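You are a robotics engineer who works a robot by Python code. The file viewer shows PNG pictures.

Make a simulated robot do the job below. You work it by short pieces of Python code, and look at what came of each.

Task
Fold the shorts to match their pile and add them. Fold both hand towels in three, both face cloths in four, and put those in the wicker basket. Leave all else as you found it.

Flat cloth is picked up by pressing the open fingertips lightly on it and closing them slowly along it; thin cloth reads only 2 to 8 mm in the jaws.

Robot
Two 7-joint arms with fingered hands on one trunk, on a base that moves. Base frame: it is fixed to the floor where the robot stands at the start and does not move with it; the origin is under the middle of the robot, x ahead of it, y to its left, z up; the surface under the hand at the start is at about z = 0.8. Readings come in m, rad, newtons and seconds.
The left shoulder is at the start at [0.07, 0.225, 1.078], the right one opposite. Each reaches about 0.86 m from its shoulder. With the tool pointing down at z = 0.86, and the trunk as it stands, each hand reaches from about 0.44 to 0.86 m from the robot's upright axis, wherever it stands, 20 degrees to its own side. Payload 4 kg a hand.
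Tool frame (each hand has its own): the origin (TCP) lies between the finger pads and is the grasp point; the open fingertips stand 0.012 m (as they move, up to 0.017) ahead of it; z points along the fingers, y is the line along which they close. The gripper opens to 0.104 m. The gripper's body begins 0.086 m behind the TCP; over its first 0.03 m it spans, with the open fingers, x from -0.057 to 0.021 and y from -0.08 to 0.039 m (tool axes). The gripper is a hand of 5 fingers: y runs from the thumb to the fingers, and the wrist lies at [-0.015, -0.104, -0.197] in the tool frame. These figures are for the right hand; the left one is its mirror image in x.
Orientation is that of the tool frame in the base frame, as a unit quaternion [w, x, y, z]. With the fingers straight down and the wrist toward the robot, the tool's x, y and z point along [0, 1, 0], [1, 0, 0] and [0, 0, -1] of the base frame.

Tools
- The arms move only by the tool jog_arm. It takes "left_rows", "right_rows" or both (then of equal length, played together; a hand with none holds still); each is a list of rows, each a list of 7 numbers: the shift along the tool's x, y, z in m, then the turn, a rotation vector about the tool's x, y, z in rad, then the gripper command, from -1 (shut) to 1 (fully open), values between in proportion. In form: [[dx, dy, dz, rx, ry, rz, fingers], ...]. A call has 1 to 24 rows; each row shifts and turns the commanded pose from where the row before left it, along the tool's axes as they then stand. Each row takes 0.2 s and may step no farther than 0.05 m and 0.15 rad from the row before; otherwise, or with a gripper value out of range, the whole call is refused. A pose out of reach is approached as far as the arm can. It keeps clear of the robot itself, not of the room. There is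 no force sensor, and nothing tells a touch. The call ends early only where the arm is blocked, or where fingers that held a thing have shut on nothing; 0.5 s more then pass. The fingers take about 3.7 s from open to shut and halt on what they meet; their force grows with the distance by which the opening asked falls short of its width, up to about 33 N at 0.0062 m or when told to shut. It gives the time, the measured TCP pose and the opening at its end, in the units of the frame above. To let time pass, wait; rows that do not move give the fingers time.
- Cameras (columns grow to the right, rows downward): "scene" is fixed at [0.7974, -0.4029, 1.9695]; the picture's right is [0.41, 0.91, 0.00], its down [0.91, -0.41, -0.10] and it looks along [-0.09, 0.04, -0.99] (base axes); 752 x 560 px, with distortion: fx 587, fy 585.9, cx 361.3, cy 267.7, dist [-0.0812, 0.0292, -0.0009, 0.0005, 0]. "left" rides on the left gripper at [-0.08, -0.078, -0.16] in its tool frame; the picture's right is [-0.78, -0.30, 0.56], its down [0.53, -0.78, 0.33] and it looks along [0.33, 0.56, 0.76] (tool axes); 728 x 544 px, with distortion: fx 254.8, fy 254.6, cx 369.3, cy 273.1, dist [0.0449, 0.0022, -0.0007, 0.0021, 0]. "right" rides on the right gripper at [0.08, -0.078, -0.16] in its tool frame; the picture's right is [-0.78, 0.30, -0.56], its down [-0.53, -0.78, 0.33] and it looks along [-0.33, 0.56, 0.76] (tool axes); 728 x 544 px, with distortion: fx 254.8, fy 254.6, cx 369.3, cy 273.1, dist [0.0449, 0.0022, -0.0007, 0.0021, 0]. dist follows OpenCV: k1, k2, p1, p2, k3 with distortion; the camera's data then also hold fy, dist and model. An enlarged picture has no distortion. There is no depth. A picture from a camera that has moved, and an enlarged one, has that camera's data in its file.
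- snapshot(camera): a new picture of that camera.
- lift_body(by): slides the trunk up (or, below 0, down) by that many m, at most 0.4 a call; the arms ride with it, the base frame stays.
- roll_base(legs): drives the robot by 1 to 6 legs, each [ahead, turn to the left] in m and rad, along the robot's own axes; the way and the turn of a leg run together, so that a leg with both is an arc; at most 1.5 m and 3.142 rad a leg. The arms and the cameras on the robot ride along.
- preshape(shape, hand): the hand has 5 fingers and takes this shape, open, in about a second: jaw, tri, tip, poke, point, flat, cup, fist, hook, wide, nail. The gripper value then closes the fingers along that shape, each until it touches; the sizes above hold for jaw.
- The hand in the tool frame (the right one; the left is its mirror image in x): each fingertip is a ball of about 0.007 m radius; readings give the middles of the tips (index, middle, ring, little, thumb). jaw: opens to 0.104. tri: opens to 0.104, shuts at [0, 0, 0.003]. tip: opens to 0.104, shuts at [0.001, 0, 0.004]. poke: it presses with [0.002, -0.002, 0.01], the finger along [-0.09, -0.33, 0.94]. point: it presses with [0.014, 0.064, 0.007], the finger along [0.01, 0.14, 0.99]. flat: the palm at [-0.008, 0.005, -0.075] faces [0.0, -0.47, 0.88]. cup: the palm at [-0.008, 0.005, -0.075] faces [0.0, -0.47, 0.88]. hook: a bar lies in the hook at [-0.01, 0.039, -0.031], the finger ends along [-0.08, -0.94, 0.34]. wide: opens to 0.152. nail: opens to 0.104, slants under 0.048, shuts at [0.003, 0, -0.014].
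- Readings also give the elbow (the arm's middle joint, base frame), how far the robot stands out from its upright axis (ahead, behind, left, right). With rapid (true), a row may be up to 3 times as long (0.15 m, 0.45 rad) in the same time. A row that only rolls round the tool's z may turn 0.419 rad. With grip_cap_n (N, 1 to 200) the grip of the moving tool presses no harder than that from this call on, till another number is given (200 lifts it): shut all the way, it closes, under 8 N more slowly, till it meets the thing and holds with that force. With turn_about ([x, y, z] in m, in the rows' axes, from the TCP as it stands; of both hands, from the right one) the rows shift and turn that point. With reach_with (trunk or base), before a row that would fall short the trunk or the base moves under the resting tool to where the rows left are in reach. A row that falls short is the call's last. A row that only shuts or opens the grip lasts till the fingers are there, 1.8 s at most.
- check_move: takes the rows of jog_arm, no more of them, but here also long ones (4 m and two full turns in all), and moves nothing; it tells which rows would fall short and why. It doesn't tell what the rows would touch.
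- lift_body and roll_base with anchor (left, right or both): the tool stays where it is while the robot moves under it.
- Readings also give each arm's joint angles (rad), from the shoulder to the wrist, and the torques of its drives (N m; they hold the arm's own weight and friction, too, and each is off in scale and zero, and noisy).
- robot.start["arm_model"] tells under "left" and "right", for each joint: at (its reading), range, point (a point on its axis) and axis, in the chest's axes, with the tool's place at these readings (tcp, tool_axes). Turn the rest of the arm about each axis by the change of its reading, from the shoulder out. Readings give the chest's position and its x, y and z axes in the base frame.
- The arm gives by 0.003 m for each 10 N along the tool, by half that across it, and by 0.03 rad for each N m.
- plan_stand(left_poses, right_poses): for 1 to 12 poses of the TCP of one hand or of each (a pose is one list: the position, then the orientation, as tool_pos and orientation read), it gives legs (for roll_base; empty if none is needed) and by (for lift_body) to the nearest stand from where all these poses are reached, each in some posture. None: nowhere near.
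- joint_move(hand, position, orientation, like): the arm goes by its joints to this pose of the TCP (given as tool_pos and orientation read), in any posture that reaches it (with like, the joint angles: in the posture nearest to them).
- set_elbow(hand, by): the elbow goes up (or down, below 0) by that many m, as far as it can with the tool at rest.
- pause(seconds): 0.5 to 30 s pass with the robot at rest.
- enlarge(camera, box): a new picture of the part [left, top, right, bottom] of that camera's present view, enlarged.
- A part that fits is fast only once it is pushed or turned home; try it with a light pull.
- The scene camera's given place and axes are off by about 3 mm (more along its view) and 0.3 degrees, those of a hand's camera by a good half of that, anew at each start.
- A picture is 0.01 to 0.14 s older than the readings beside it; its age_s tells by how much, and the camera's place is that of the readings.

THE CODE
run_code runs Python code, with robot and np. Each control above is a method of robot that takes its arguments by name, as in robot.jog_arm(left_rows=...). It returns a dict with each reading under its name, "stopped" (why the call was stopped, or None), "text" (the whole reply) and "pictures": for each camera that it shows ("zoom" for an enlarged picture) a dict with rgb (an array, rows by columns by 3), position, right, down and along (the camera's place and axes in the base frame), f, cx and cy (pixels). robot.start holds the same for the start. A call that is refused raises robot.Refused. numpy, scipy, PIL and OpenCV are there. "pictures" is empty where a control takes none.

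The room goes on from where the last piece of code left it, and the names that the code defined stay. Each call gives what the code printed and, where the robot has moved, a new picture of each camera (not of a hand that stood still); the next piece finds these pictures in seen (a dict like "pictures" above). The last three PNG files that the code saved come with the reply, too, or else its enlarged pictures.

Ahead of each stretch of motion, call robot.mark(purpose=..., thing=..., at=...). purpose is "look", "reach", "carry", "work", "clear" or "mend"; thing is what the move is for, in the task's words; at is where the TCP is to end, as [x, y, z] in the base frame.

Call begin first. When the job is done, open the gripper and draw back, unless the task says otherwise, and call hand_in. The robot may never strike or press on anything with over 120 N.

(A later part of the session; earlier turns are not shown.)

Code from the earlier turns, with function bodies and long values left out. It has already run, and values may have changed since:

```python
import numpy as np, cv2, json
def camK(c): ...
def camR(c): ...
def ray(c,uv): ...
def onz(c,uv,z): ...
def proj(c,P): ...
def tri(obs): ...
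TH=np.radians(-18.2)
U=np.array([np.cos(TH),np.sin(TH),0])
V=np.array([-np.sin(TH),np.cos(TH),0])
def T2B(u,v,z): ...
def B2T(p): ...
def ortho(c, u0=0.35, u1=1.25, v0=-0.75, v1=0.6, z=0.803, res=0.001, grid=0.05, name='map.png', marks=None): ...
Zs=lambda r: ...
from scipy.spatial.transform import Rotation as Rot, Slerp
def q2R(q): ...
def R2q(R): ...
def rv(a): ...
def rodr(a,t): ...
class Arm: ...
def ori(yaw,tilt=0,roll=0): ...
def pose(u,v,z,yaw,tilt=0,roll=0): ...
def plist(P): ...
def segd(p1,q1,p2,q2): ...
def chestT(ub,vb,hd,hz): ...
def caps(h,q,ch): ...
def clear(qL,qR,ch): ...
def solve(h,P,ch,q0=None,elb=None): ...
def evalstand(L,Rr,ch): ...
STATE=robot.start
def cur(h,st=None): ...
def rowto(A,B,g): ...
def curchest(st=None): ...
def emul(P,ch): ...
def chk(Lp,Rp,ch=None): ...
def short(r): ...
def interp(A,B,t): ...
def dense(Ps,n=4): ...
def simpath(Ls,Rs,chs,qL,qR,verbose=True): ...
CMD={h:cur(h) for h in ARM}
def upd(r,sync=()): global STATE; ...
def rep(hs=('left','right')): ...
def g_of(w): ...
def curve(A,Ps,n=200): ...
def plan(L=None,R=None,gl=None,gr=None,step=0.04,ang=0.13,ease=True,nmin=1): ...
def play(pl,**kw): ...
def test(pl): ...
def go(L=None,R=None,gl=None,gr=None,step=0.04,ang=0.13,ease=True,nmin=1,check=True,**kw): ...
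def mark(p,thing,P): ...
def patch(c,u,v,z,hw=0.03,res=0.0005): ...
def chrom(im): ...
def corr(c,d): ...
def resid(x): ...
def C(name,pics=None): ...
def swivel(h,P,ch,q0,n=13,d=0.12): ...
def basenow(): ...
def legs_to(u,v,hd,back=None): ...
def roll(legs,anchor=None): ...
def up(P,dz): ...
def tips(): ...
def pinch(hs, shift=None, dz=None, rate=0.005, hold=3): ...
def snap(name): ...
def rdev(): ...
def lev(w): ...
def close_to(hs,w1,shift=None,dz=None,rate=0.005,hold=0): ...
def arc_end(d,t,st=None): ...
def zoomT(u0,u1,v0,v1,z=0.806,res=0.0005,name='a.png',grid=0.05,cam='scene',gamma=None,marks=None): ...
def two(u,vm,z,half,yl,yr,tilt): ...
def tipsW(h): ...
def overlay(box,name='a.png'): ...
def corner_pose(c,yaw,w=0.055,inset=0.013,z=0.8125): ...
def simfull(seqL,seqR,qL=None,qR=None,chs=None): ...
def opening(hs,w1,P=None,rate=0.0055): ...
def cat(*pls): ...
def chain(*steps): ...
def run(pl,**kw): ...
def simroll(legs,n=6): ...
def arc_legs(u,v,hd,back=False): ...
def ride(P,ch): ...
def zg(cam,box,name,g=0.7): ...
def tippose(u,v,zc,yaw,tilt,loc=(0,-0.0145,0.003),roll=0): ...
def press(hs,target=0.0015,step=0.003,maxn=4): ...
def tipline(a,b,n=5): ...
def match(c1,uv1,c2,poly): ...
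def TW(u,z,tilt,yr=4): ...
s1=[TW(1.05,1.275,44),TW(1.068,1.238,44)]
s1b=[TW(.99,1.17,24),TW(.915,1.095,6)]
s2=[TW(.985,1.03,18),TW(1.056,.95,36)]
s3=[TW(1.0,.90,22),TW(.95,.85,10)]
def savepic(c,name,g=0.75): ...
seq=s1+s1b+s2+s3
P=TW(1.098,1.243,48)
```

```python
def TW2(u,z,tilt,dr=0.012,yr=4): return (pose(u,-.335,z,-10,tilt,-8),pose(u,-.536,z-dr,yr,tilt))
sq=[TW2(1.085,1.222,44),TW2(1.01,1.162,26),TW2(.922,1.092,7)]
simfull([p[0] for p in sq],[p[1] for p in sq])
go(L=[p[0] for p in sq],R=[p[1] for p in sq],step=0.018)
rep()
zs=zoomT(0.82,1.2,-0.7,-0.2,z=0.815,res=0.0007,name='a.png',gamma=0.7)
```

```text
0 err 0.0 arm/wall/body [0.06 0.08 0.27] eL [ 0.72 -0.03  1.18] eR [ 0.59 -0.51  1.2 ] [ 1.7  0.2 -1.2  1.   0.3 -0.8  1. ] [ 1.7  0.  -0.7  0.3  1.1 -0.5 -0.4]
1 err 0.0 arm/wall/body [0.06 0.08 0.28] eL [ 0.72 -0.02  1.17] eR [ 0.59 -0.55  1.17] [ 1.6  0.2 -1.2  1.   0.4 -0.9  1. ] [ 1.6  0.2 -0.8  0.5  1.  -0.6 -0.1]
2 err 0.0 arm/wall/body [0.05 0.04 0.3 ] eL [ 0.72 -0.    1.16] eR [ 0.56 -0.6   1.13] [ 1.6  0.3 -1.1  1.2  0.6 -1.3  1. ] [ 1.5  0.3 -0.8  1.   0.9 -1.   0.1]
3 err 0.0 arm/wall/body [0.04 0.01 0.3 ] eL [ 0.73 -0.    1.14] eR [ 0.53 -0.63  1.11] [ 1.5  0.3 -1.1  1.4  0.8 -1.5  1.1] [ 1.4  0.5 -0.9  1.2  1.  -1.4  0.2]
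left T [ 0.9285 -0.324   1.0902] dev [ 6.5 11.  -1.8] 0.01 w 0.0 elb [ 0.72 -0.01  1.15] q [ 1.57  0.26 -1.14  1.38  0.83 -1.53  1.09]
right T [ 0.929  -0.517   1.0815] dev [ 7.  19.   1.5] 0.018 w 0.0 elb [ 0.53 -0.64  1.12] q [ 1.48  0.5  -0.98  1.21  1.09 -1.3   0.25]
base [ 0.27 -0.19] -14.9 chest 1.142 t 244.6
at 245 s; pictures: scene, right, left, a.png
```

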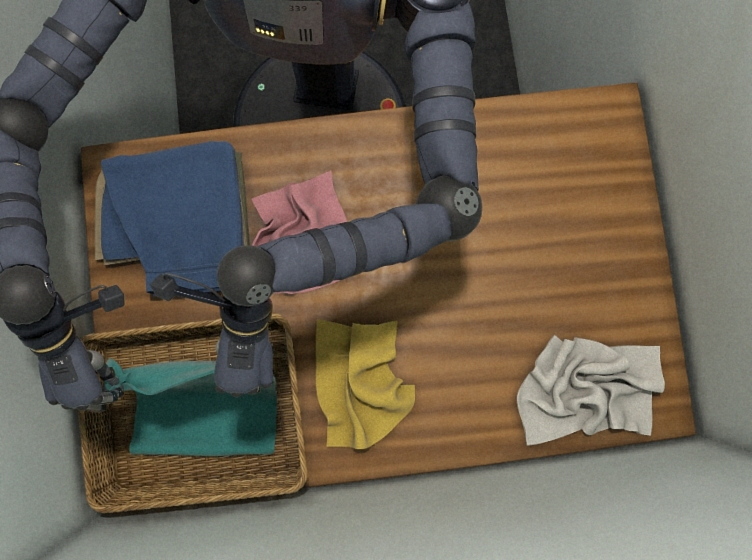

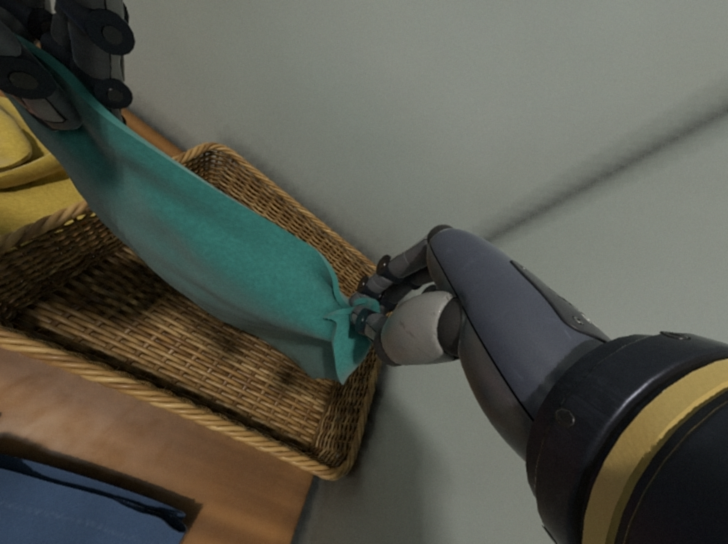

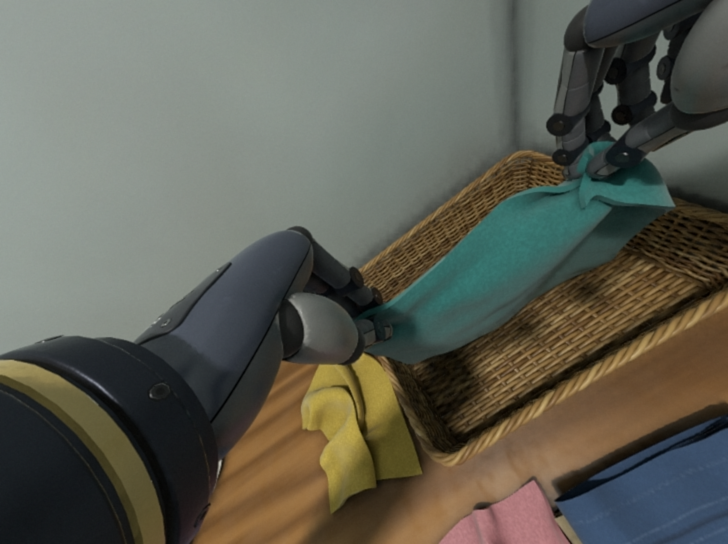

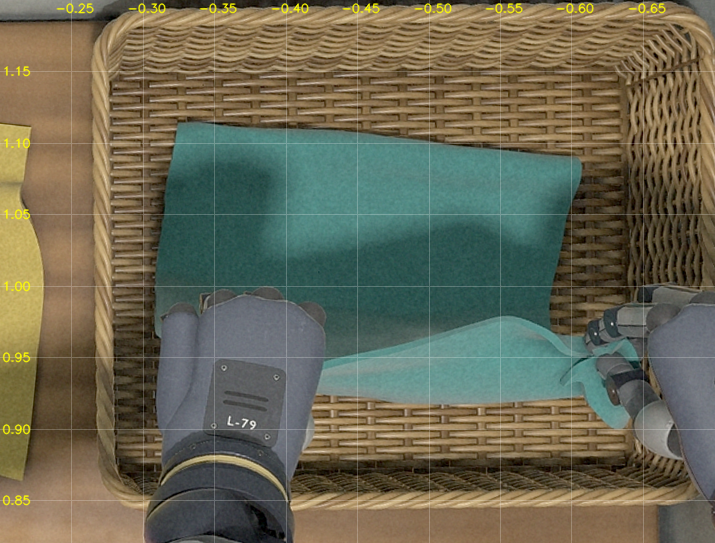

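```python
tips()
print(STATE['text'][:1500])
```

```text
left [[-0.0071, 0.0072, 0.0056], [0.0112, -0.0003, 0.004], [0.0278, -0.0003, -0.0005], [-0.0015, -0.0081, 0.004]] [15.03, -0.1, 7.23, 0.77, -0.45, -0.07, -0.24]
right [[0.0092, 0.014, 0.0065], [-0.0099, 0.0084, 0.005], [-0.0268, 0.0006, 0.0003], [0.0048, 0.0008, -0.0007]] [13.25, 14.32, 7.34, 0.42, -1.09, 0.77, -0.21]
time: 244.6
left_tool_pos: [0.7808, -0.5978, 1.0902]
left_orientation: [0.09, 0.856, 0.509, -0.033]
left_grip_width: 0.0
left_shape: jaw
left_fingertips: [[-0.0071, 0.0072, 0.0056], [0.0112, -0.0003, 0.004], [0.0278, -0.0003, -0.0005], [0.0427, 0.0007, -0.013], [-0.0015, -0.0081, 0.004]]
left_joint angles: [1.566, 0.262, -1.145, 1.382, 0.829, -1.531, 1.093]
left_joint torques: [15.03, -0.1, 7.23, 0.77, -0.45, -0.07, -0.24]
left_elbow: [0.683, -0.234, 1.147]
right_tool_pos: [0.721, -0.7813, 1.0815]
right_orientation: [0.05, 0.784, 0.618, 0.031]
right_grip_width: 0.0
right_shape: jaw
right_fingertips: [[0.0092, 0.014, 0.0065], [-0.0099, 0.0084, 0.005], [-0.0268, 0.0006, 0.0003], [-0.0426, 0.003, -0.013], [0.0048, 0.0008, -0.0007]]
right_joint angles: [1.48, 0.503, -0.981, 1.211, 1.089, -1.295, 0.253]
right_joint torques: [13.25, 14.32, 7.34, 0.42, -1.09, 0.77, -0.21]
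right_elbow: [0.299, -0.774, 1.1249]
left joints allow a turn about the tool's z of: [1.92, -1.396]
right joints allow a turn about the tool's z of: [1.745, -0.873]
trunk travel left (down, up): [-0.635, 0.305]
robot x, y, heading: [0.197, -0.265, -0.578]
stands out: [0.77, 0.27, 0.39, 0.43]
chest position: [0.2084, -0.2471, 1.1416]
chest axes: [[0.8381, -0.5455, -0.003], [0.5454, 0.8379, -0.0211], [0.0141, 0.0161, 0.9998]]
at 245 s; pictures: none, as the robot has not moved
```

```python
mark('mend','teal hand towel (elbow off the wall)',CMD['right'])
upd(robot.set_elbow(hand='right',by=-0.04)); rep(); tips()
zs=zoomT(0.82,1.2,-0.7,-0.2,z=0.815,res=0.0007,name='a.png',gamma=0.7)
```

```text
STOPPED: stopped (right hand): the arm was blocked; the commanded pose is now the measured one
left T [ 0.9207 -0.3279  1.0934] dev [-1.3  7.1  1.4] 0.011 w 0.0 elb [ 0.72 -0.01  1.15] q [ 1.57  0.26 -1.14  1.38  0.83 -1.53  1.09]
right T [ 0.9214 -0.5184  1.0857] dev [-0.6 17.6  5.7] 0.017 w 0.0 elb [ 0.53 -0.64  1.12] q [ 1.47  0.49 -0.95  1.21  1.07 -1.31  0.24]
base [ 0.269 -0.19 ] -15.0 chest 1.14 t 246.1
left [[-0.0071, 0.0072, 0.0056], [0.0112, -0.0003, 0.004], [0.0278, -0.0003, -0.0005], [-0.0015, -0.0081, 0.004]] [14.61, -0.12, 7.48, 1.64, -0.36, 0.21, -0.19]
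right [[0.0092, 0.014, 0.0065], [-0.0099, 0.0084, 0.005], [-0.0268, 0.0006, 0.0003], [0.0048, 0.0008, -0.0007]] [16.88, 9.12, 5.8, 3.69, -0.88, 0.73, -0.14]
at 247 s; pictures: scene, right, left, a.png
```

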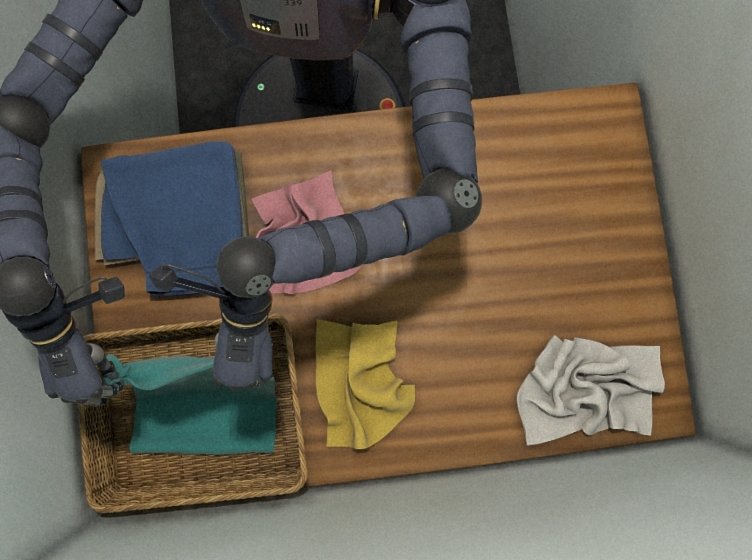

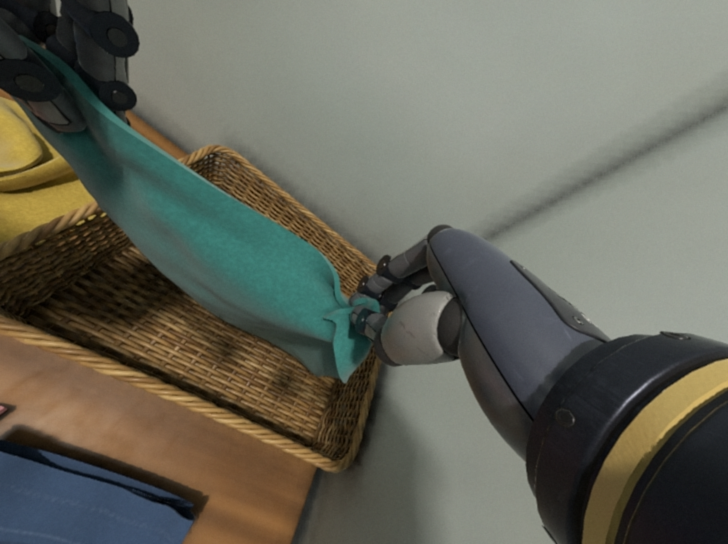

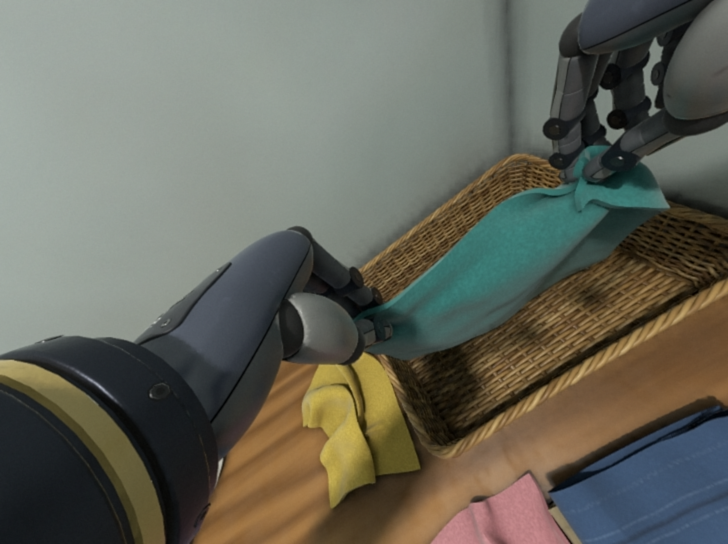

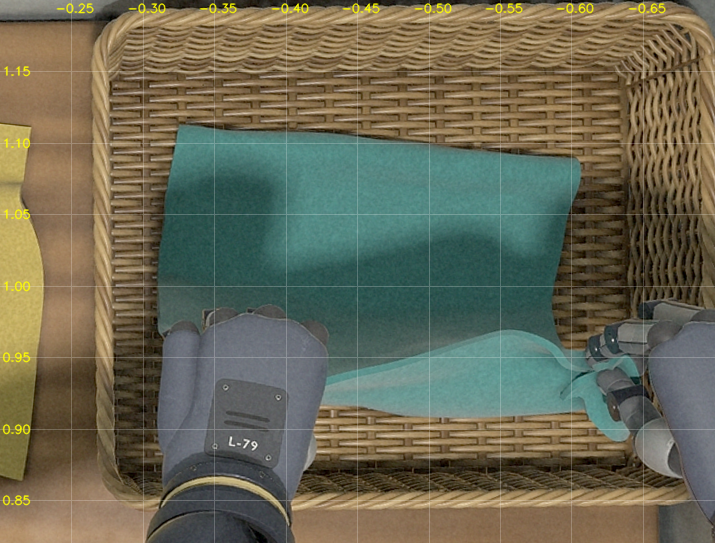

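```python
CMD['right']=cur('right')
mark('work','teal hand towel',pose(1.105,-.338,.958,0))
Lw=[pose(.972,-.322,1.086,-10,18,-8)];Rw=[pose(.958,-.512,1.076,0,20)]
simfull(Lw,Rw)
go(L=Lw,R=Rw,step=0.018)
rep();tips()
```

```text
0 err 0.0 arm/wall/body [0.02 0.01 0.3 ] eL [0.73 0.   1.14] eR [ 0.54 -0.63  1.12] [ 1.6  0.3 -1.1  1.4  0.8 -1.5  1.1] [ 1.5  0.5 -1.   1.2  1.  -1.3  0.3]
1 err 0.0 arm/wall/body [0.02 0.01 0.31] eL [0.73 0.02 1.13] eR [ 0.53 -0.63  1.1 ] [ 1.5  0.4 -1.2  1.4  0.7 -1.3  1.1] [ 1.4  0.5 -1.   1.3  0.8 -1.1  0.5]
STOPPED: stopped in row 2 (right hand): the arm was blocked; the commanded pose is now the measured one
time: 247.9
left_tool_pos: [0.7698, -0.5966, 1.0963]
left_orientation: [0.097, 0.856, 0.506, -0.029]
left_grip_width: 0.0
left_shape: jaw
left_fingertips: [[-0.0071, 0.0072, 0.0056], [0.0112, -0.0003, 0.004], [0.0278, -0.0003, -0.0005], [0.0427, 0.0007, -0.013], [-0.0015, -0.0081, 0.004]]
left_joint angles: [1.557, 0.284, -1.134, 1.401, 0.827, -1.524, 1.089]
left_joint torques: [14.49, 0.15, 7.65, 1.51, -0.36, 0.25, -0.12]
left_elbow: [0.685, -0.228, 1.144]
right_tool_pos: [0.7125, -0.7757, 1.0859]
right_orientation: [0.051, 0.783, 0.619, 0.034]
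right_grip_width: 0.0
right_shape: jaw
right_fin
left T [ 0.9176 -0.3263  1.0963] dev [0. 0. 0.] 0.0 w 0.0 elb [ 0.72 -0.    1.14] q [ 1.56  0.28 -1.13  1.4   0.83 -1.52  1.09]
right T [ 0.9191 -0.5144  1.0859] dev [0. 0. 0.] 0.0 w 0.0 elb [ 0.53 -0.63  1.12] q [ 1.48  0.47 -0.96  1.2   1.06 -1.32  0.26]
base [ 0.27 -0.19] -15.0 chest 1.14 t 247.9
left [[-0.0071, 0.0072, 0.0056], [0.0112, -0.0003, 0.004], [0.0278, -0.0003, -0.0005], [-0.0015, -0.0081, 0.004]] [14.49, 0.15, 7.65, 1.51, -0.36, 0.25, -0.12]
right [[0.0092, 0.014, 0.0065], [-0.0099, 0.0084, 0.005], [-0.0268, 0.0006, 0.0003], [0.0048, 0.0008, -0.0007]] [15.58, 5.54, 5.24, 5.18, -0.67, 1.01, -0.07]
at 248 s; pictures: scene
```

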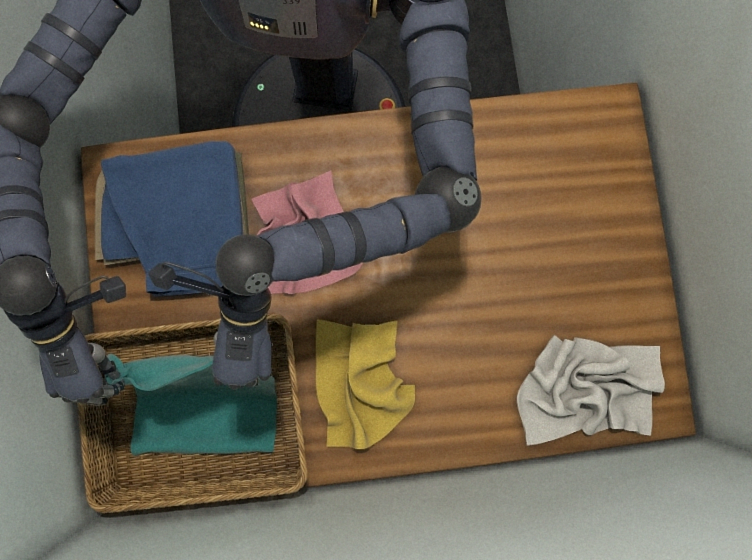

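```python
def angs(P):
    R=P[1]; y=R[:,1]; z=R[:,2]
    yaw=np.degrees(np.arctan2(y[1],y[0])-TH)
    return np.round(B2T(P[0]),4),round(yaw,1),np.round(Rot.from_matrix(ori(yaw).T@R).as_rotvec(degrees=True),1)
print(angs(CMD['left']),angs(CMD['right']))
Lw=[pose(.945,-.318,1.094,-10,7,-8),pose(.975,-.320,1.086,-10,10,-8),pose(1.04,-.33,1.025,-10,20,-8),pose(1.105,-.338,.958,-10,36,-8)]
Rw=[pose(.942,-.506,1.084,3,6),pose(.965,-.510,1.076,2,7),pose(1.02,-.524,1.014,2,16),pose(1.08,-.536,.947,2,32)]
simfull(Lw,Rw)
```

```text
(array([ 0.9176, -0.3263,  1.0963]), np.float64(-10.0), array([-7.9, -8.6,  0.6])) (array([ 0.9191, -0.5144,  1.0859]), np.float64(4.9), array([-7. , -0.6,  0. ]))
0 err 0.0 arm/wall/body [0.03 0.01 0.31] eL [0.73 0.01 1.14] eR [ 0.54 -0.63  1.12] [ 1.6  0.3 -1.1  1.5  0.8 -1.5  1.1] [ 1.5  0.5 -1.   1.3  1.  -1.3  0.3]
1 err 0.0 arm/wall/body [0.03 0.01 0.31] eL [0.73 0.01 1.14] eR [ 0.55 -0.61  1.13] [ 1.6  0.3 -1.1  1.4  0.9 -1.5  1. ] [ 1.5  0.4 -1.   1.1  1.  -1.3  0.3]
2 err 0.0 arm/wall/body [0.03 0.03 0.3 ] eL [0.73 0.01 1.14] eR [ 0.56 -0.6   1.13] [ 1.5  0.3 -1.1  1.3  0.8 -1.4  1. ] [ 1.5  0.3 -1.   1.   1.  -1.3  0.3]
3 err 0.0 arm/wall/body [0.03 0.05 0.3 ] eL [ 0.72 -0.    1.1 ] eR [ 0.57 -0.58  1.1 ] [ 1.4  0.3 -1.2  1.1  0.6 -1.1  1. ] [ 1.4  0.3 -1.   0.8  0.9 -0.9  0.2]
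4 err 0.0 arm/wall/body [0.04 0.06 0.28] eL [ 0.71 -0.03  1.06] eR [ 0.58 -0.54  1.06] [ 1.3  0.2 -1.3  0.9  0.1 -0.7  1.3] [ 1.3  0.2 -1.   0.5  1.  -0.4 -0.1]
at 248 s; pictures: none, as the robot has not moved
```

```python
go(L=Lw[:2],R=Rw[:2],step=0.015)
rep();tips()
zs=zoomT(0.82,1.2,-0.7,-0.2,z=0.815,res=0.0007,name='a.png',gamma=0.7)
```

```text
STOPPED: stopped in row 3 (right hand): the arm was blocked; the commanded pose is now the measured one
time: 249.9
left_tool_pos: [0.7805, -0.6031, 1.0926]
left_orientation: [0.088, 0.857, 0.508, -0.028]
left_grip_width: 0.0
left_shape: jaw
left_fingertips: [[-0.0071, 0.0072, 0.0056], [0.0112, -0.0003, 0.004], [0.0278, -0.0003, -0.0005], [0.0427, 0.0007, -0.013], [-0.0015, -0.0081, 0.004]]
left_joint angles: [1.559, 0.281, -1.127, 1.358, 0.836, -1.511, 1.052]
left_joint torques: [15.23, 0.22, 7.06, 1.37, -0.38, 0.32, -0.13]
left_elbow: [0.685, -0.228, 1.144]
right_tool_pos: [0.7215, -0.7814, 1.0822]
right_orientation: [0.046, 0.786, 0.615, 0.034]
right_grip_width: 0.0
right_shape: jaw
right_fin
left T [ 0.9298 -0.3292  1.0926] dev [0. 0. 0.] 0.0 w 0.0 elb [ 0.72 -0.    1.14] q [ 1.56  0.28 -1.13  1.36  0.84 -1.51  1.05]
right T [ 0.9295 -0.517   1.0822] dev [0. 0. 0.] 0.0 w 0.0 elb [ 0.54 -0.63  1.13] q [ 1.49  0.44 -0.96  1.16  1.04 -1.32  0.26]
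base [ 0.27 -0.19] -14.9 chest 1.139 t 249.9
left [[-0.0071, 0.0072, 0.0056], [0.0112, -0.0003, 0.004], [0.0278, -0.0003, -0.0005], [-0.0015, -0.0081, 0.004]] [15.23, 0.22, 7.06, 1.37, -0.38, 0.32, -0.13]
right [[0.0092, 0.014, 0.0065], [-0.0099, 0.0084, 0.005], [-0.0268, 0.0006, 0.0003], [0.0048, 0.0008, -0.0007]] [15.27, 2.2, 5.05, 3.68, -0.68, 0.81, -0.13]
at 251 s; pictures: scene, right, left, a.png
```

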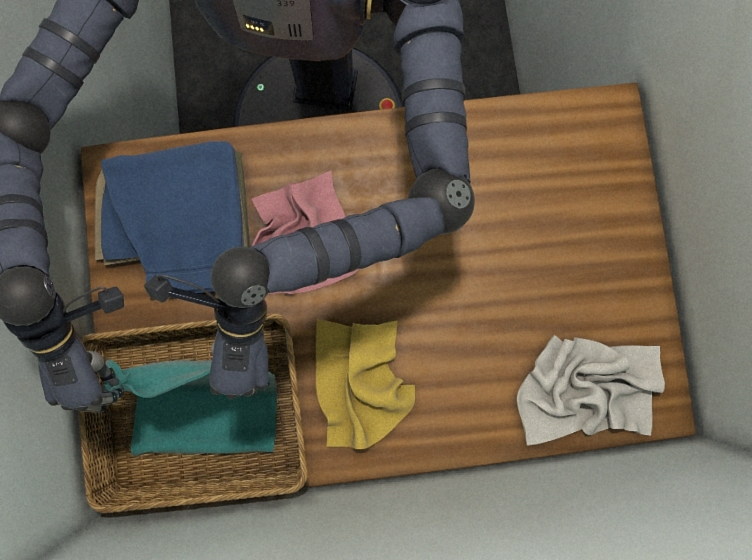

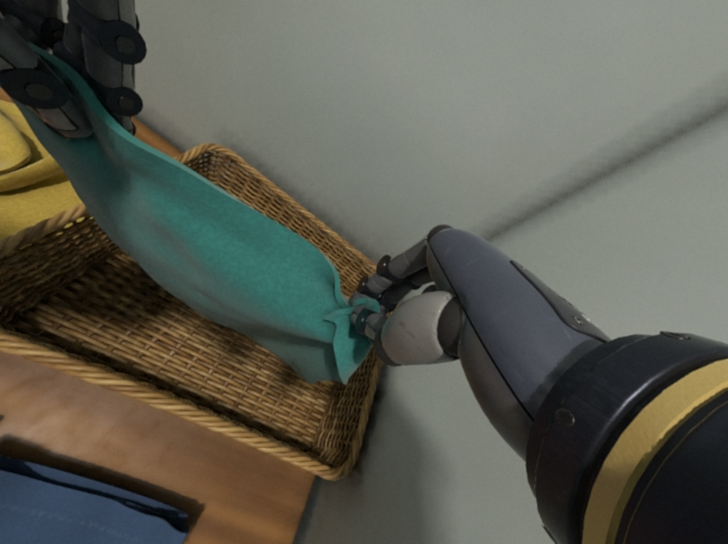

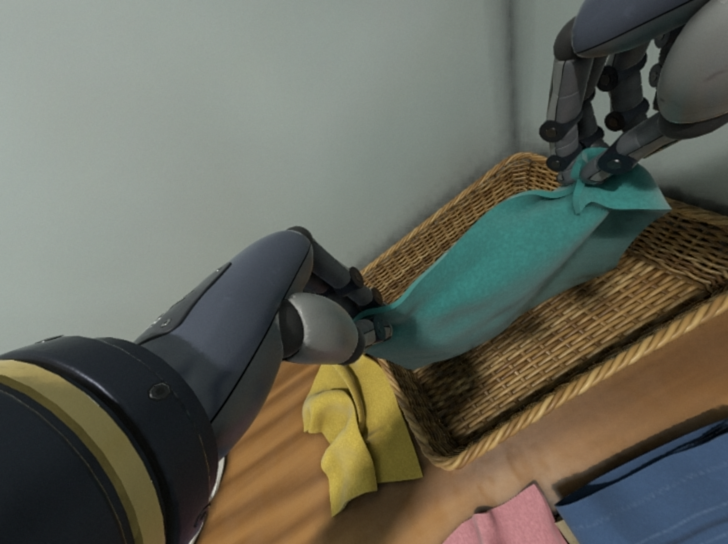

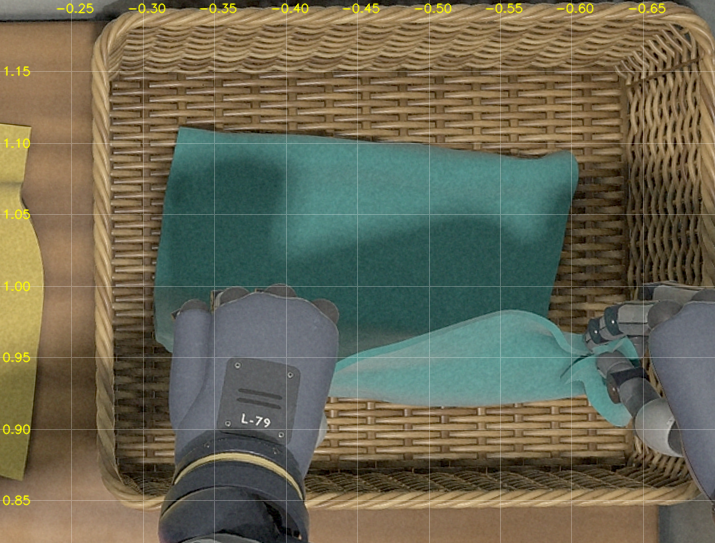

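```python
print(B2T(STATE['right_elbow']).round(4), STATE['chest axes'], STATE['chest position'],STATE['robot x, y, heading'])
print(STATE['text'][-900:])
z1=zg('scene',[0,0,240,240],'a.png',0.6)
z2=zg('scene',[0,230,280,440],'b.png',0.6)
```

```text
[ 0.5395 -0.6258  1.126 ] [[0.8373, -0.5467, 0.0034], [0.5467, 0.8373, -0.0045], [-0.0004, 0.0056, 1.0]] [0.193, -0.2589, 1.1395] [0.1971, -0.265, -0.578]
822]
right_orientation: [0.046, 0.786, 0.615, 0.034]
right_grip_width: 0.0
right_shape: jaw
right_fingertips: [[0.0092, 0.014, 0.0065], [-0.0099, 0.0084, 0.005], [-0.0268, 0.0006, 0.0003], [-0.0426, 0.003, -0.013], [0.0048, 0.0008, -0.0007]]
right_joint angles: [1.487, 0.436, -0.965, 1.155, 1.045, -1.316, 0.257]
right_joint torques: [15.27, 2.2, 5.05, 3.68, -0.68, 0.81, -0.13]
right_elbow: [0.317, -0.763, 1.126]
left joints allow a turn about the tool's z of: [1.745, -1.396]
right joints allow a turn about the tool's z of: [1.571, -0.873]
trunk travel left (down, up): [-0.635, 0.305]
robot x, y, heading: [0.1971, -0.265, -0.578]
stands out: [0.77, 0.27, 0.38, 0.42]
chest position: [0.193, -0.2589, 1.1395]
chest axes: [[0.8373, -0.5467, 0.0034], [0.5467, 0.8373, -0.0045], [-0.0004, 0.0056, 1.0]]
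stopped in row 3 (right hand): the arm was blocked; the commanded pose is now the measured one
at 251 s; pictures: a.png, b.png
```

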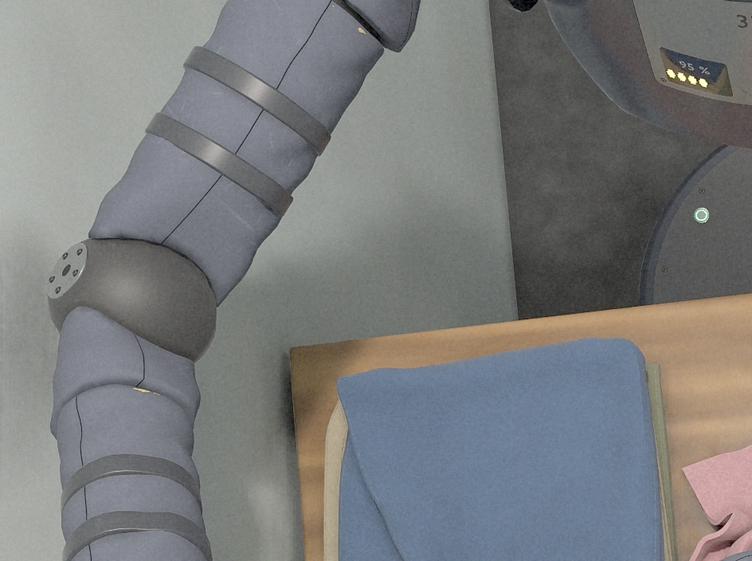

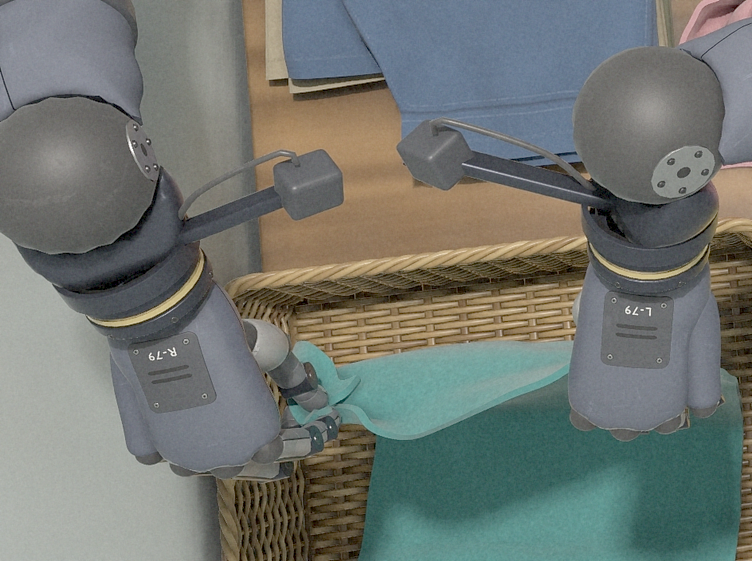

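```python
def sh(P,du=0,dv=0,dz=0): return (P[0]+U*du+V*dv+np.array([0,0,dz]),P[1])
print(U,V)
mark('mend','teal hand towel (elbow off the wall)',sh(CMD['right'],0.004,0.03))
Lw1=[sh(CMD['left'],0.004,0.03)];Rw1=[sh(CMD['right'],0.004,0.03)]
simfull(Lw1,Rw1)
go(L=Lw1,R=Rw1,step=0.015,ease=False)
rep();tips();print(B2T(STATE['right_elbow']).round(4), STATE['chest axes'][2], STATE['chest position'])
```

```text
[ 0.94997205 -0.31233492  0.        ] [0.31233492 0.94997205 0.        ]
0 err 0.0 arm/wall/body [0.03 0.01 0.3 ] eL [0.73 0.   1.14] eR [ 0.54 -0.63  1.13] [ 1.6  0.3 -1.1  1.4  0.8 -1.5  1.1] [ 1.5  0.4 -1.   1.2  1.  -1.3  0.3]
1 err 0.0 arm/wall/body [0.03 0.02 0.31] eL [0.73 0.03 1.14] eR [ 0.55 -0.61  1.13] [ 1.5  0.4 -1.1  1.5  0.9 -1.5  1. ] [ 1.5  0.4 -1.   1.2  1.  -1.3  0.3]
left T [ 0.935  -0.3046  1.0901] dev [ 1.2 -5.5 -2.5] 0.005 w 0.0 elb [0.72 0.02 1.14] q [ 1.54  0.36 -1.1   1.43  0.85 -1.52  1.03]
right T [ 0.9356 -0.4935  1.0793] dev [ 2.2 -6.5 -2.9] 0.003 w 0.0 elb [ 0.55 -0.61  1.13] q [ 1.49  0.39 -0.98  1.16  1.01 -1.33  0.31]
base [ 0.27 -0.19] -15.0 chest 1.14 t 252.3
left [[-0.0071, 0.0072, 0.0056], [0.0112, -0.0003, 0.004], [0.0278, -0.0003, -0.0005], [-0.0015, -0.0081, 0.004]] [15.14, 0.65, 7.54, 1.72, -0.4, 0.21, -0.13]
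right [[0.0092, 0.014, 0.0065], [-0.0099, 0.0084, 0.005], [-0.0268, 0.0006, 0.0003], [0.0048, 0.0008, -0.0007]] [14.31, 0.68, 4.92, 3.28, -0.74, 0.82, -0.16]
[ 0.5487 -0.6123  1.127 ] [0.0002, -0.0003, 1.0] [0.1933, -0.2648, 1.1396]
at 253 s; pictures: scene, right, left
```

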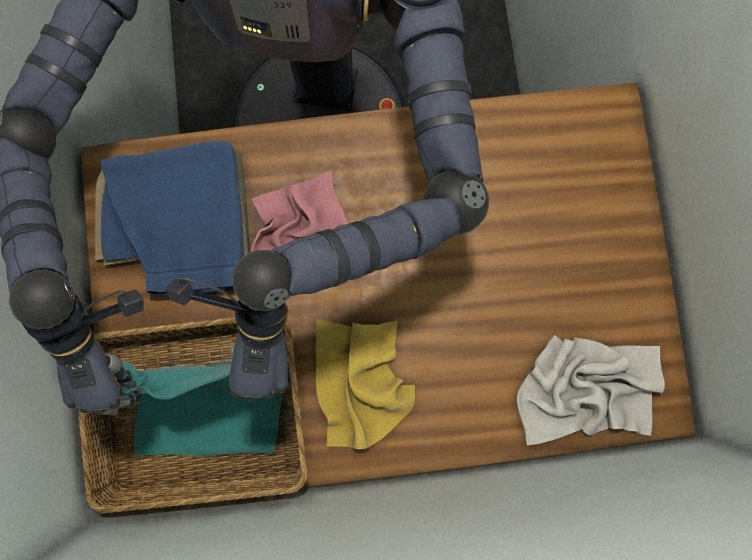

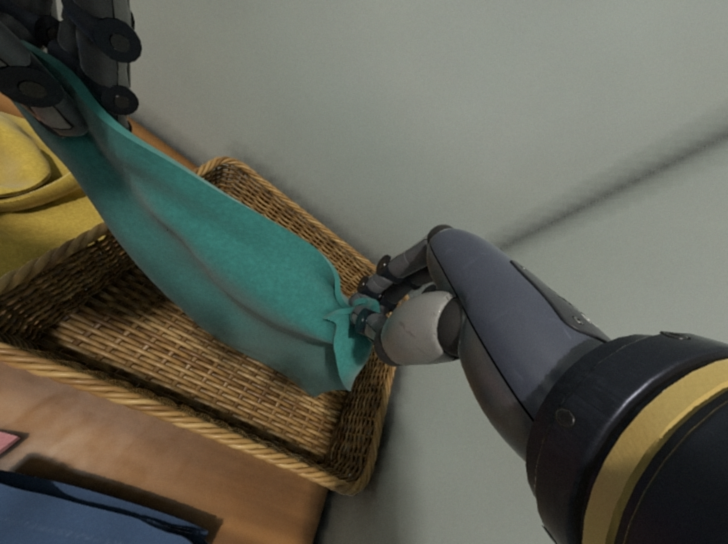

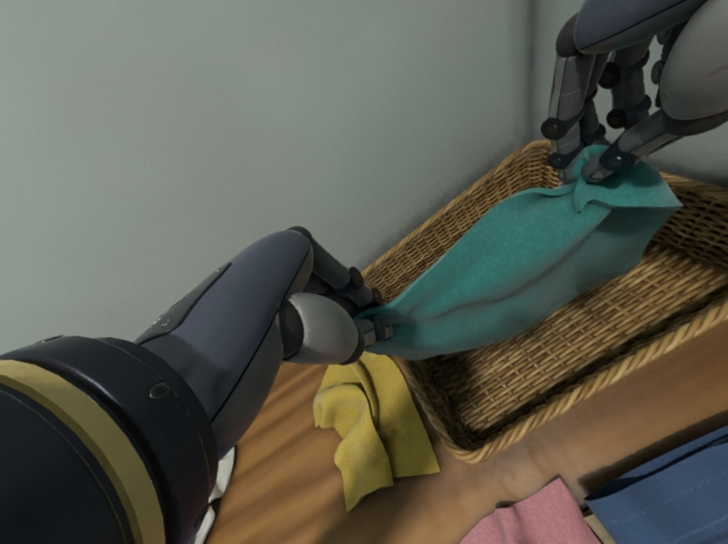

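```python
upd(robot.set_elbow(hand='right',by=-0.04))
CMD['left']=sh(cur('left'),0,0.0015);CMD['right']=sh(cur('right'),-0.001,-0.001)
rep();print(B2T(STATE['right_elbow']).round(4))
zs=zoomT(0.82,1.2,-0.7,-0.2,z=0.815,res=0.0007,name='a.png',gamma=0.7)
```

```text
left T [ 0.9356 -0.3038  1.091 ] dev [ 0.  -1.5  0. ] 0.0 w 0.0 elb [0.72 0.02 1.14] q [ 1.54  0.36 -1.1   1.43  0.85 -1.52  1.03]
right T [ 0.9361 -0.4928  1.0792] dev [1. 1. 0.] 0.0 w 0.0 elb [ 0.56 -0.59  1.09] q [ 1.37  0.28 -0.69  1.16  0.79 -1.45  0.21]
base [ 0.27 -0.19] -15.0 chest 1.14 t 253.4
[ 0.5608 -0.5851  1.091 ]
at 254 s; pictures: scene, a.png
```

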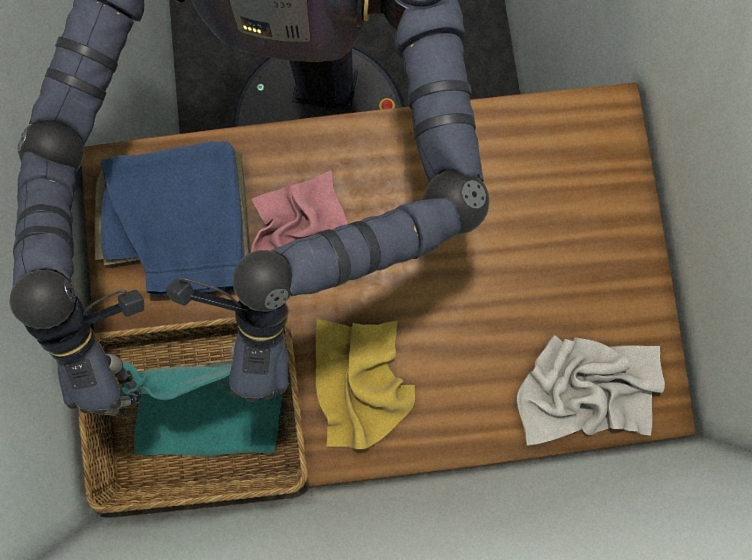

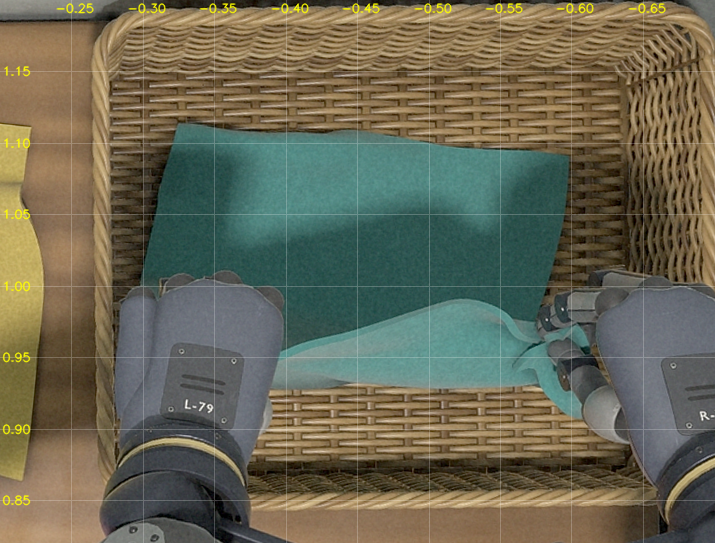

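```python
Lw=[pose(.972,-.316,1.088,-10,11,-8),pose(1.04,-.327,1.025,-10,20,-8),pose(1.105,-.338,.958,-10,34,-8)]
Rw=[pose(.957,-.512,1.076,3,8),pose(1.02,-.525,1.014,2,18),pose(1.082,-.537,.947,2,33)]
simfull(Lw,Rw)
mark('work','teal hand towel',Lw[-1])
go(L=Lw,R=Rw,step=0.018)
rep()
zs=zoomT(0.82,1.2,-0.7,-0.2,z=0.82,res=0.0007,name='a.png',gamma=0.7)
```

```text
0 err 0.0 arm/wall/body [0.03 0.05 0.3 ] eL [0.73 0.03 1.14] eR [ 0.56 -0.59  1.09] [ 1.5  0.4 -1.1  1.4  0.9 -1.5  1. ] [ 1.4  0.3 -0.7  1.2  0.8 -1.5  0.2]
1 err 0.0 arm/wall/body [0.03 0.05 0.3 ] eL [0.73 0.01 1.14] eR [ 0.57 -0.58  1.1 ] [ 1.5  0.3 -1.1  1.3  0.8 -1.4  1. ] [ 1.4  0.3 -0.7  1.1  0.8 -1.4  0.2]
2 err 0.0 arm/wall/body [0.04 0.06 0.29] eL [ 0.72 -0.    1.1 ] eR [ 0.57 -0.57  1.06] [ 1.4  0.3 -1.2  1.2  0.6 -1.1  1. ] [ 1.3  0.2 -0.7  0.9  0.7 -1.   0.1]
3 err 0.0 arm/wall/body [0.04 0.08 0.27] eL [ 0.71 -0.03  1.06] eR [ 0.58 -0.53  1.05] [ 1.3  0.2 -1.2  0.9  0.2 -0.7  1.2] [ 1.2  0.1 -0.6  0.5  0.8 -0.4 -0.2]
left T [ 1.1036 -0.3423  0.9583] dev [-1.4 -4.3  0.3] 0.008 w 0.0 elb [ 0.71 -0.04  1.06] q [ 1.3   0.17 -1.23  0.85  0.18 -0.68  1.21]
right T [ 1.0824 -0.5352  0.9477] dev [0.4 1.8 0.7] 0.003 w 0.0 elb [ 0.58 -0.52  1.05] q [ 1.25  0.08 -0.62  0.47  0.86 -0.43 -0.26]
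base [ 0.27 -0.19] -15.0 chest 1.138 t 257.2
at 257 s; pictures: scene, right, left, a.png
```

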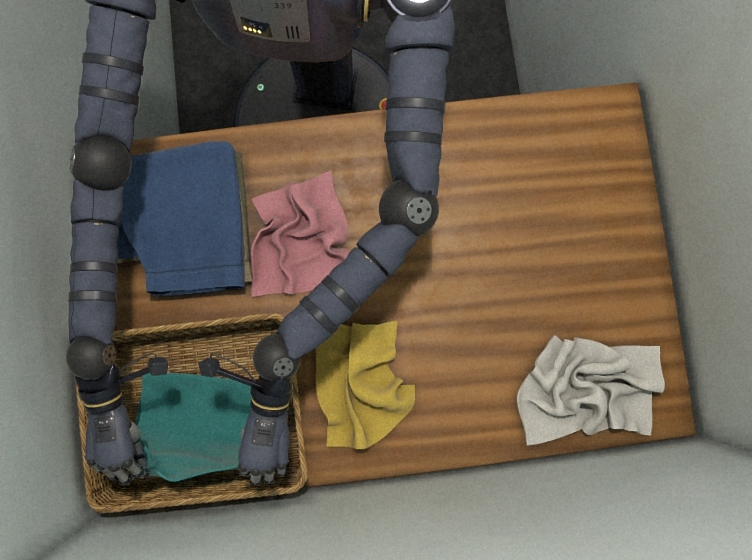

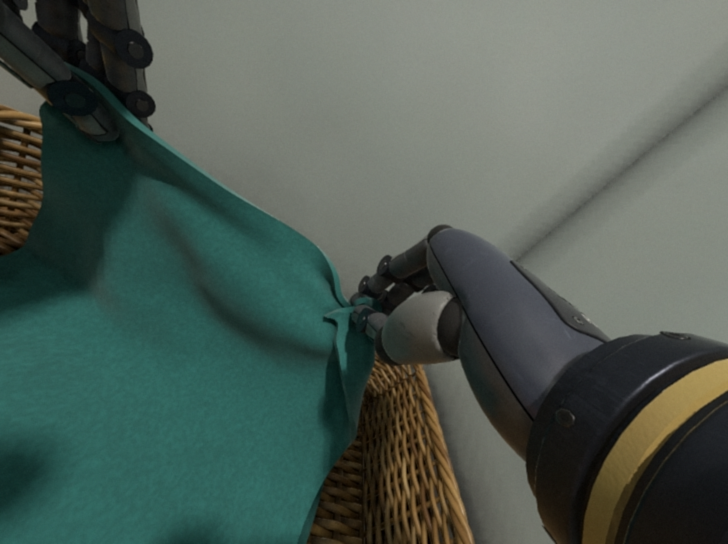

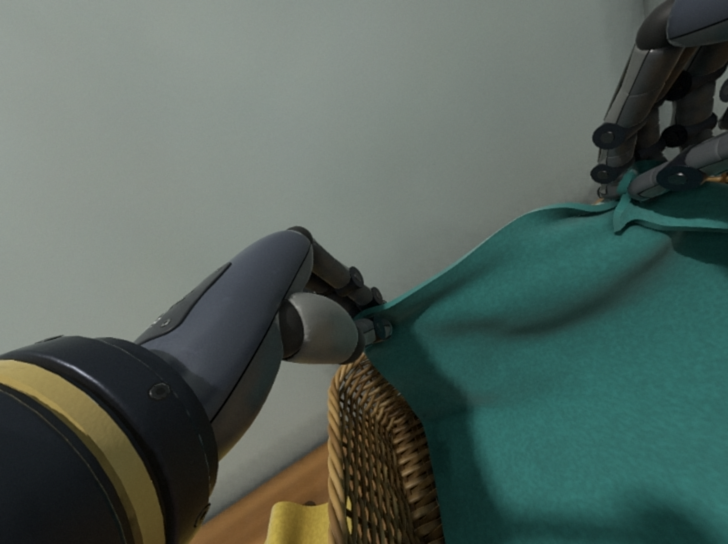

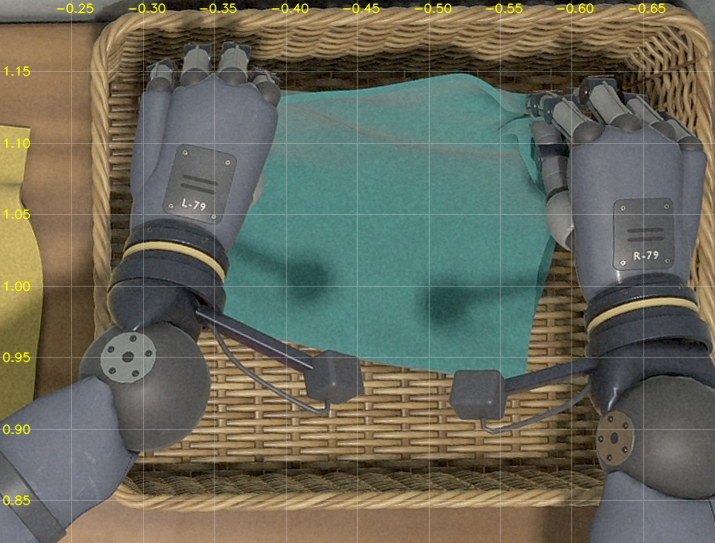

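```python
Lw=[pose(1.05,-.334,.928,-10,27,-5),pose(.992,-.327,.862,-10,20,-2)]
Rw=[pose(1.028,-.529,.918,3,22,2),pose(.972,-.522,.858,4,13,4)]
simfull(Lw,Rw)
```

```text
0 err 0.0 arm/wall/body [0.05 0.09 0.27] eL [ 0.71 -0.03  1.06] eR [ 0.58 -0.53  1.04] [ 1.3  0.2 -1.2  0.9  0.2 -0.7  1.2] [ 1.2  0.1 -0.6  0.5  0.8 -0.4 -0.2]
1 err 0.0 arm/wall/body [0.04 0.08 0.27] eL [ 0.71 -0.01  1.04] eR [ 0.55 -0.56  1.01] [ 1.2  0.3 -1.3  1.1  0.2 -0.9  1.2] [ 1.1  0.2 -0.7  0.8  0.7 -0.8 -0. ]
2 err 0.0 arm/wall/body [0.03 0.06 0.27] eL [0.7  0.   1.01] eR [ 0.52 -0.58  0.98] [ 1.2  0.3 -1.3  1.3  0.2 -1.1  1.2] [ 1.   0.3 -0.7  1.   0.8 -0.9  0. ]
at 257 s; pictures: none, as the robot has not moved
```

```python
mark('work','teal hand towel',Lw[-1])
go(L=Lw,R=Rw,step=0.016)
rep()
zs=zoomT(0.82,1.2,-0.7,-0.2,z=0.83,res=0.0007,name='a.png',gamma=0.7)
```

```text
left T [ 0.9918 -0.3303  0.8623] dev [-0.2 -3.3  0.3] 0.006 w 0.0 elb [0.7  0.   1.02] q [ 1.16  0.28 -1.31  1.26  0.25 -1.08  1.25]
right T [ 0.9724 -0.5206  0.858 ] dev [0.4 1.4 0. ] 0.003 w 0.0 elb [ 0.52 -0.58  0.98] q [ 1.    0.29 -0.66  1.    0.75 -0.9   0.03]
base [ 0.27 -0.19] -15.0 chest 1.139 t 260.0
at 260 s; pictures: scene, right, left, a.png
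```

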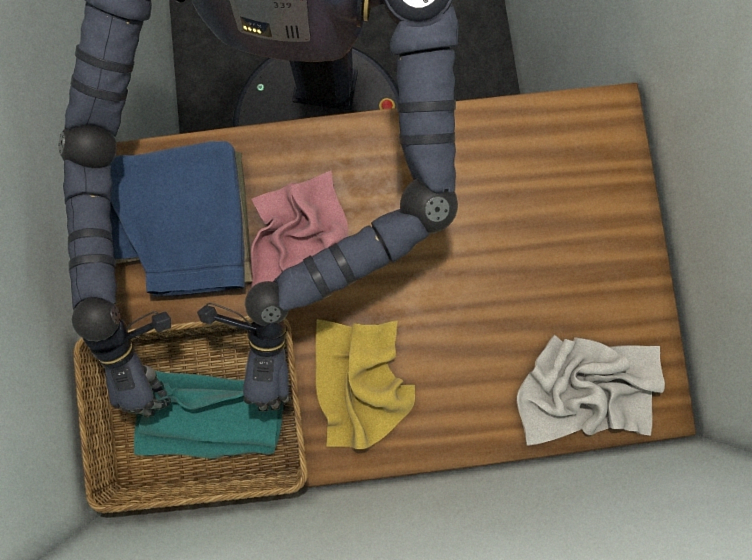

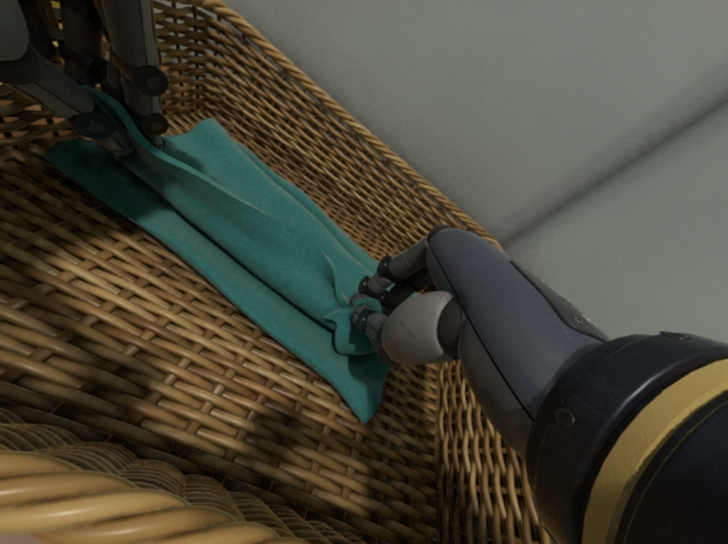

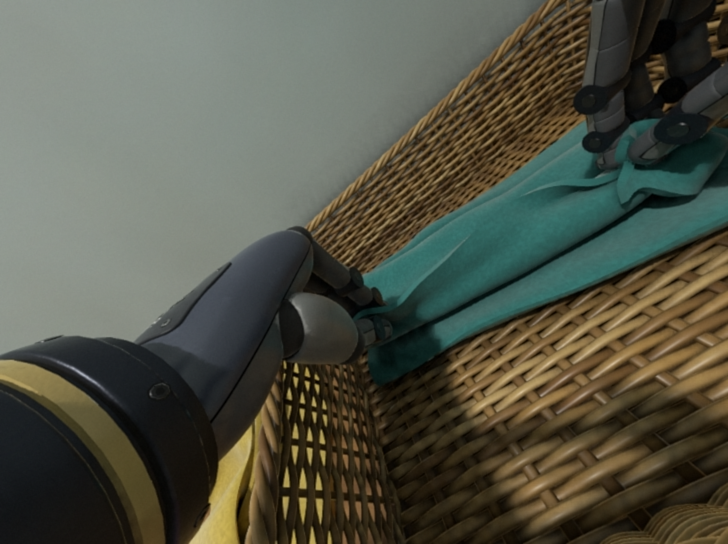

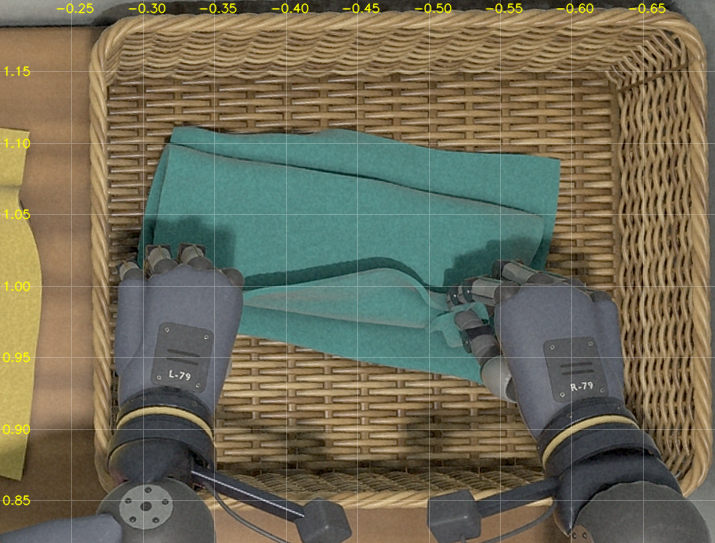

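```python
Lw=[pose(1.05,-.331,.928,-10,26,-4),pose(1.10,-.336,.953,-10,32,-6),pose(1.128,-.339,.938,-10,36,-6)]
Rw=[pose(1.02,-.529,.910,3,21,2),pose(1.06,-.538,.926,2,29),pose(1.094,-.542,.906,2,35)]
simfull(Lw,Rw)
mark('mend','teal hand towel',Lw[-1])
go(L=Lw,R=Rw,step=0.018)
rep()
zs=zoomT(0.82,1.2,-0.7,-0.2,z=0.83,res=0.0007,name='a.png',gamma=0.7)
```

```text
0 err 0.0 arm/wall/body [0.03 0.06 0.27] eL [0.7  0.01 1.02] eR [ 0.52 -0.58  0.98] [ 1.2  0.3 -1.3  1.3  0.3 -1.1  1.3] [ 1.   0.3 -0.7  1.   0.8 -0.9  0. ]
1 err 0.0 arm/wall/body [0.04 0.07 0.27] eL [ 0.71 -0.01  1.05] eR [ 0.55 -0.56  1.  ] [ 1.3  0.3 -1.3  1.1  0.3 -1.   1.2] [ 1.1  0.2 -0.6  0.9  0.7 -0.8 -0. ]
2 err 0.0 arm/wall/body [0.04 0.08 0.27] eL [ 0.71 -0.03  1.06] eR [ 0.56 -0.54  1.02] [ 1.3  0.2 -1.3  0.9  0.2 -0.7  1.2] [ 1.2  0.2 -0.6  0.7  0.7 -0.6 -0.1]
3 err 0.022 arm/wall/body [0.04 0.09 0.26] eL [ 0.71 -0.06  1.06] eR [ 0.6  -0.48  1.08] [ 1.3  0.1 -1.3  0.7  0.1 -0.6  1.3] [ 1.3 -0.  -0.7  0.1  1.7 -0.3 -1.1]
NOT RUN ['right hand would fall short: row 11, 12 (row 11: the arm is stretched; short by 0.003 m and 0.0 rad; the last pose is in reach with the trunk moved by -0.05 m; with reach_with the robot looks for a place from which the rows are in reach)']
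Traceback (most recent call last):
  File "code113", line 6, in <module>
    go(L=Lw,R=Rw,step=0.018)
    ~~^^^^^^^^^^^^^^^^^^^^^^
  File "code12", line 72, in go
    if s: print('NOT RUN',s); raise RuntimeError('out of reach')
                              ^^^^^^^^^^^^^^^^^^^^^^^^^^^^^^^^^^
RuntimeError: out of reach
at 260 s; pictures: scene
```

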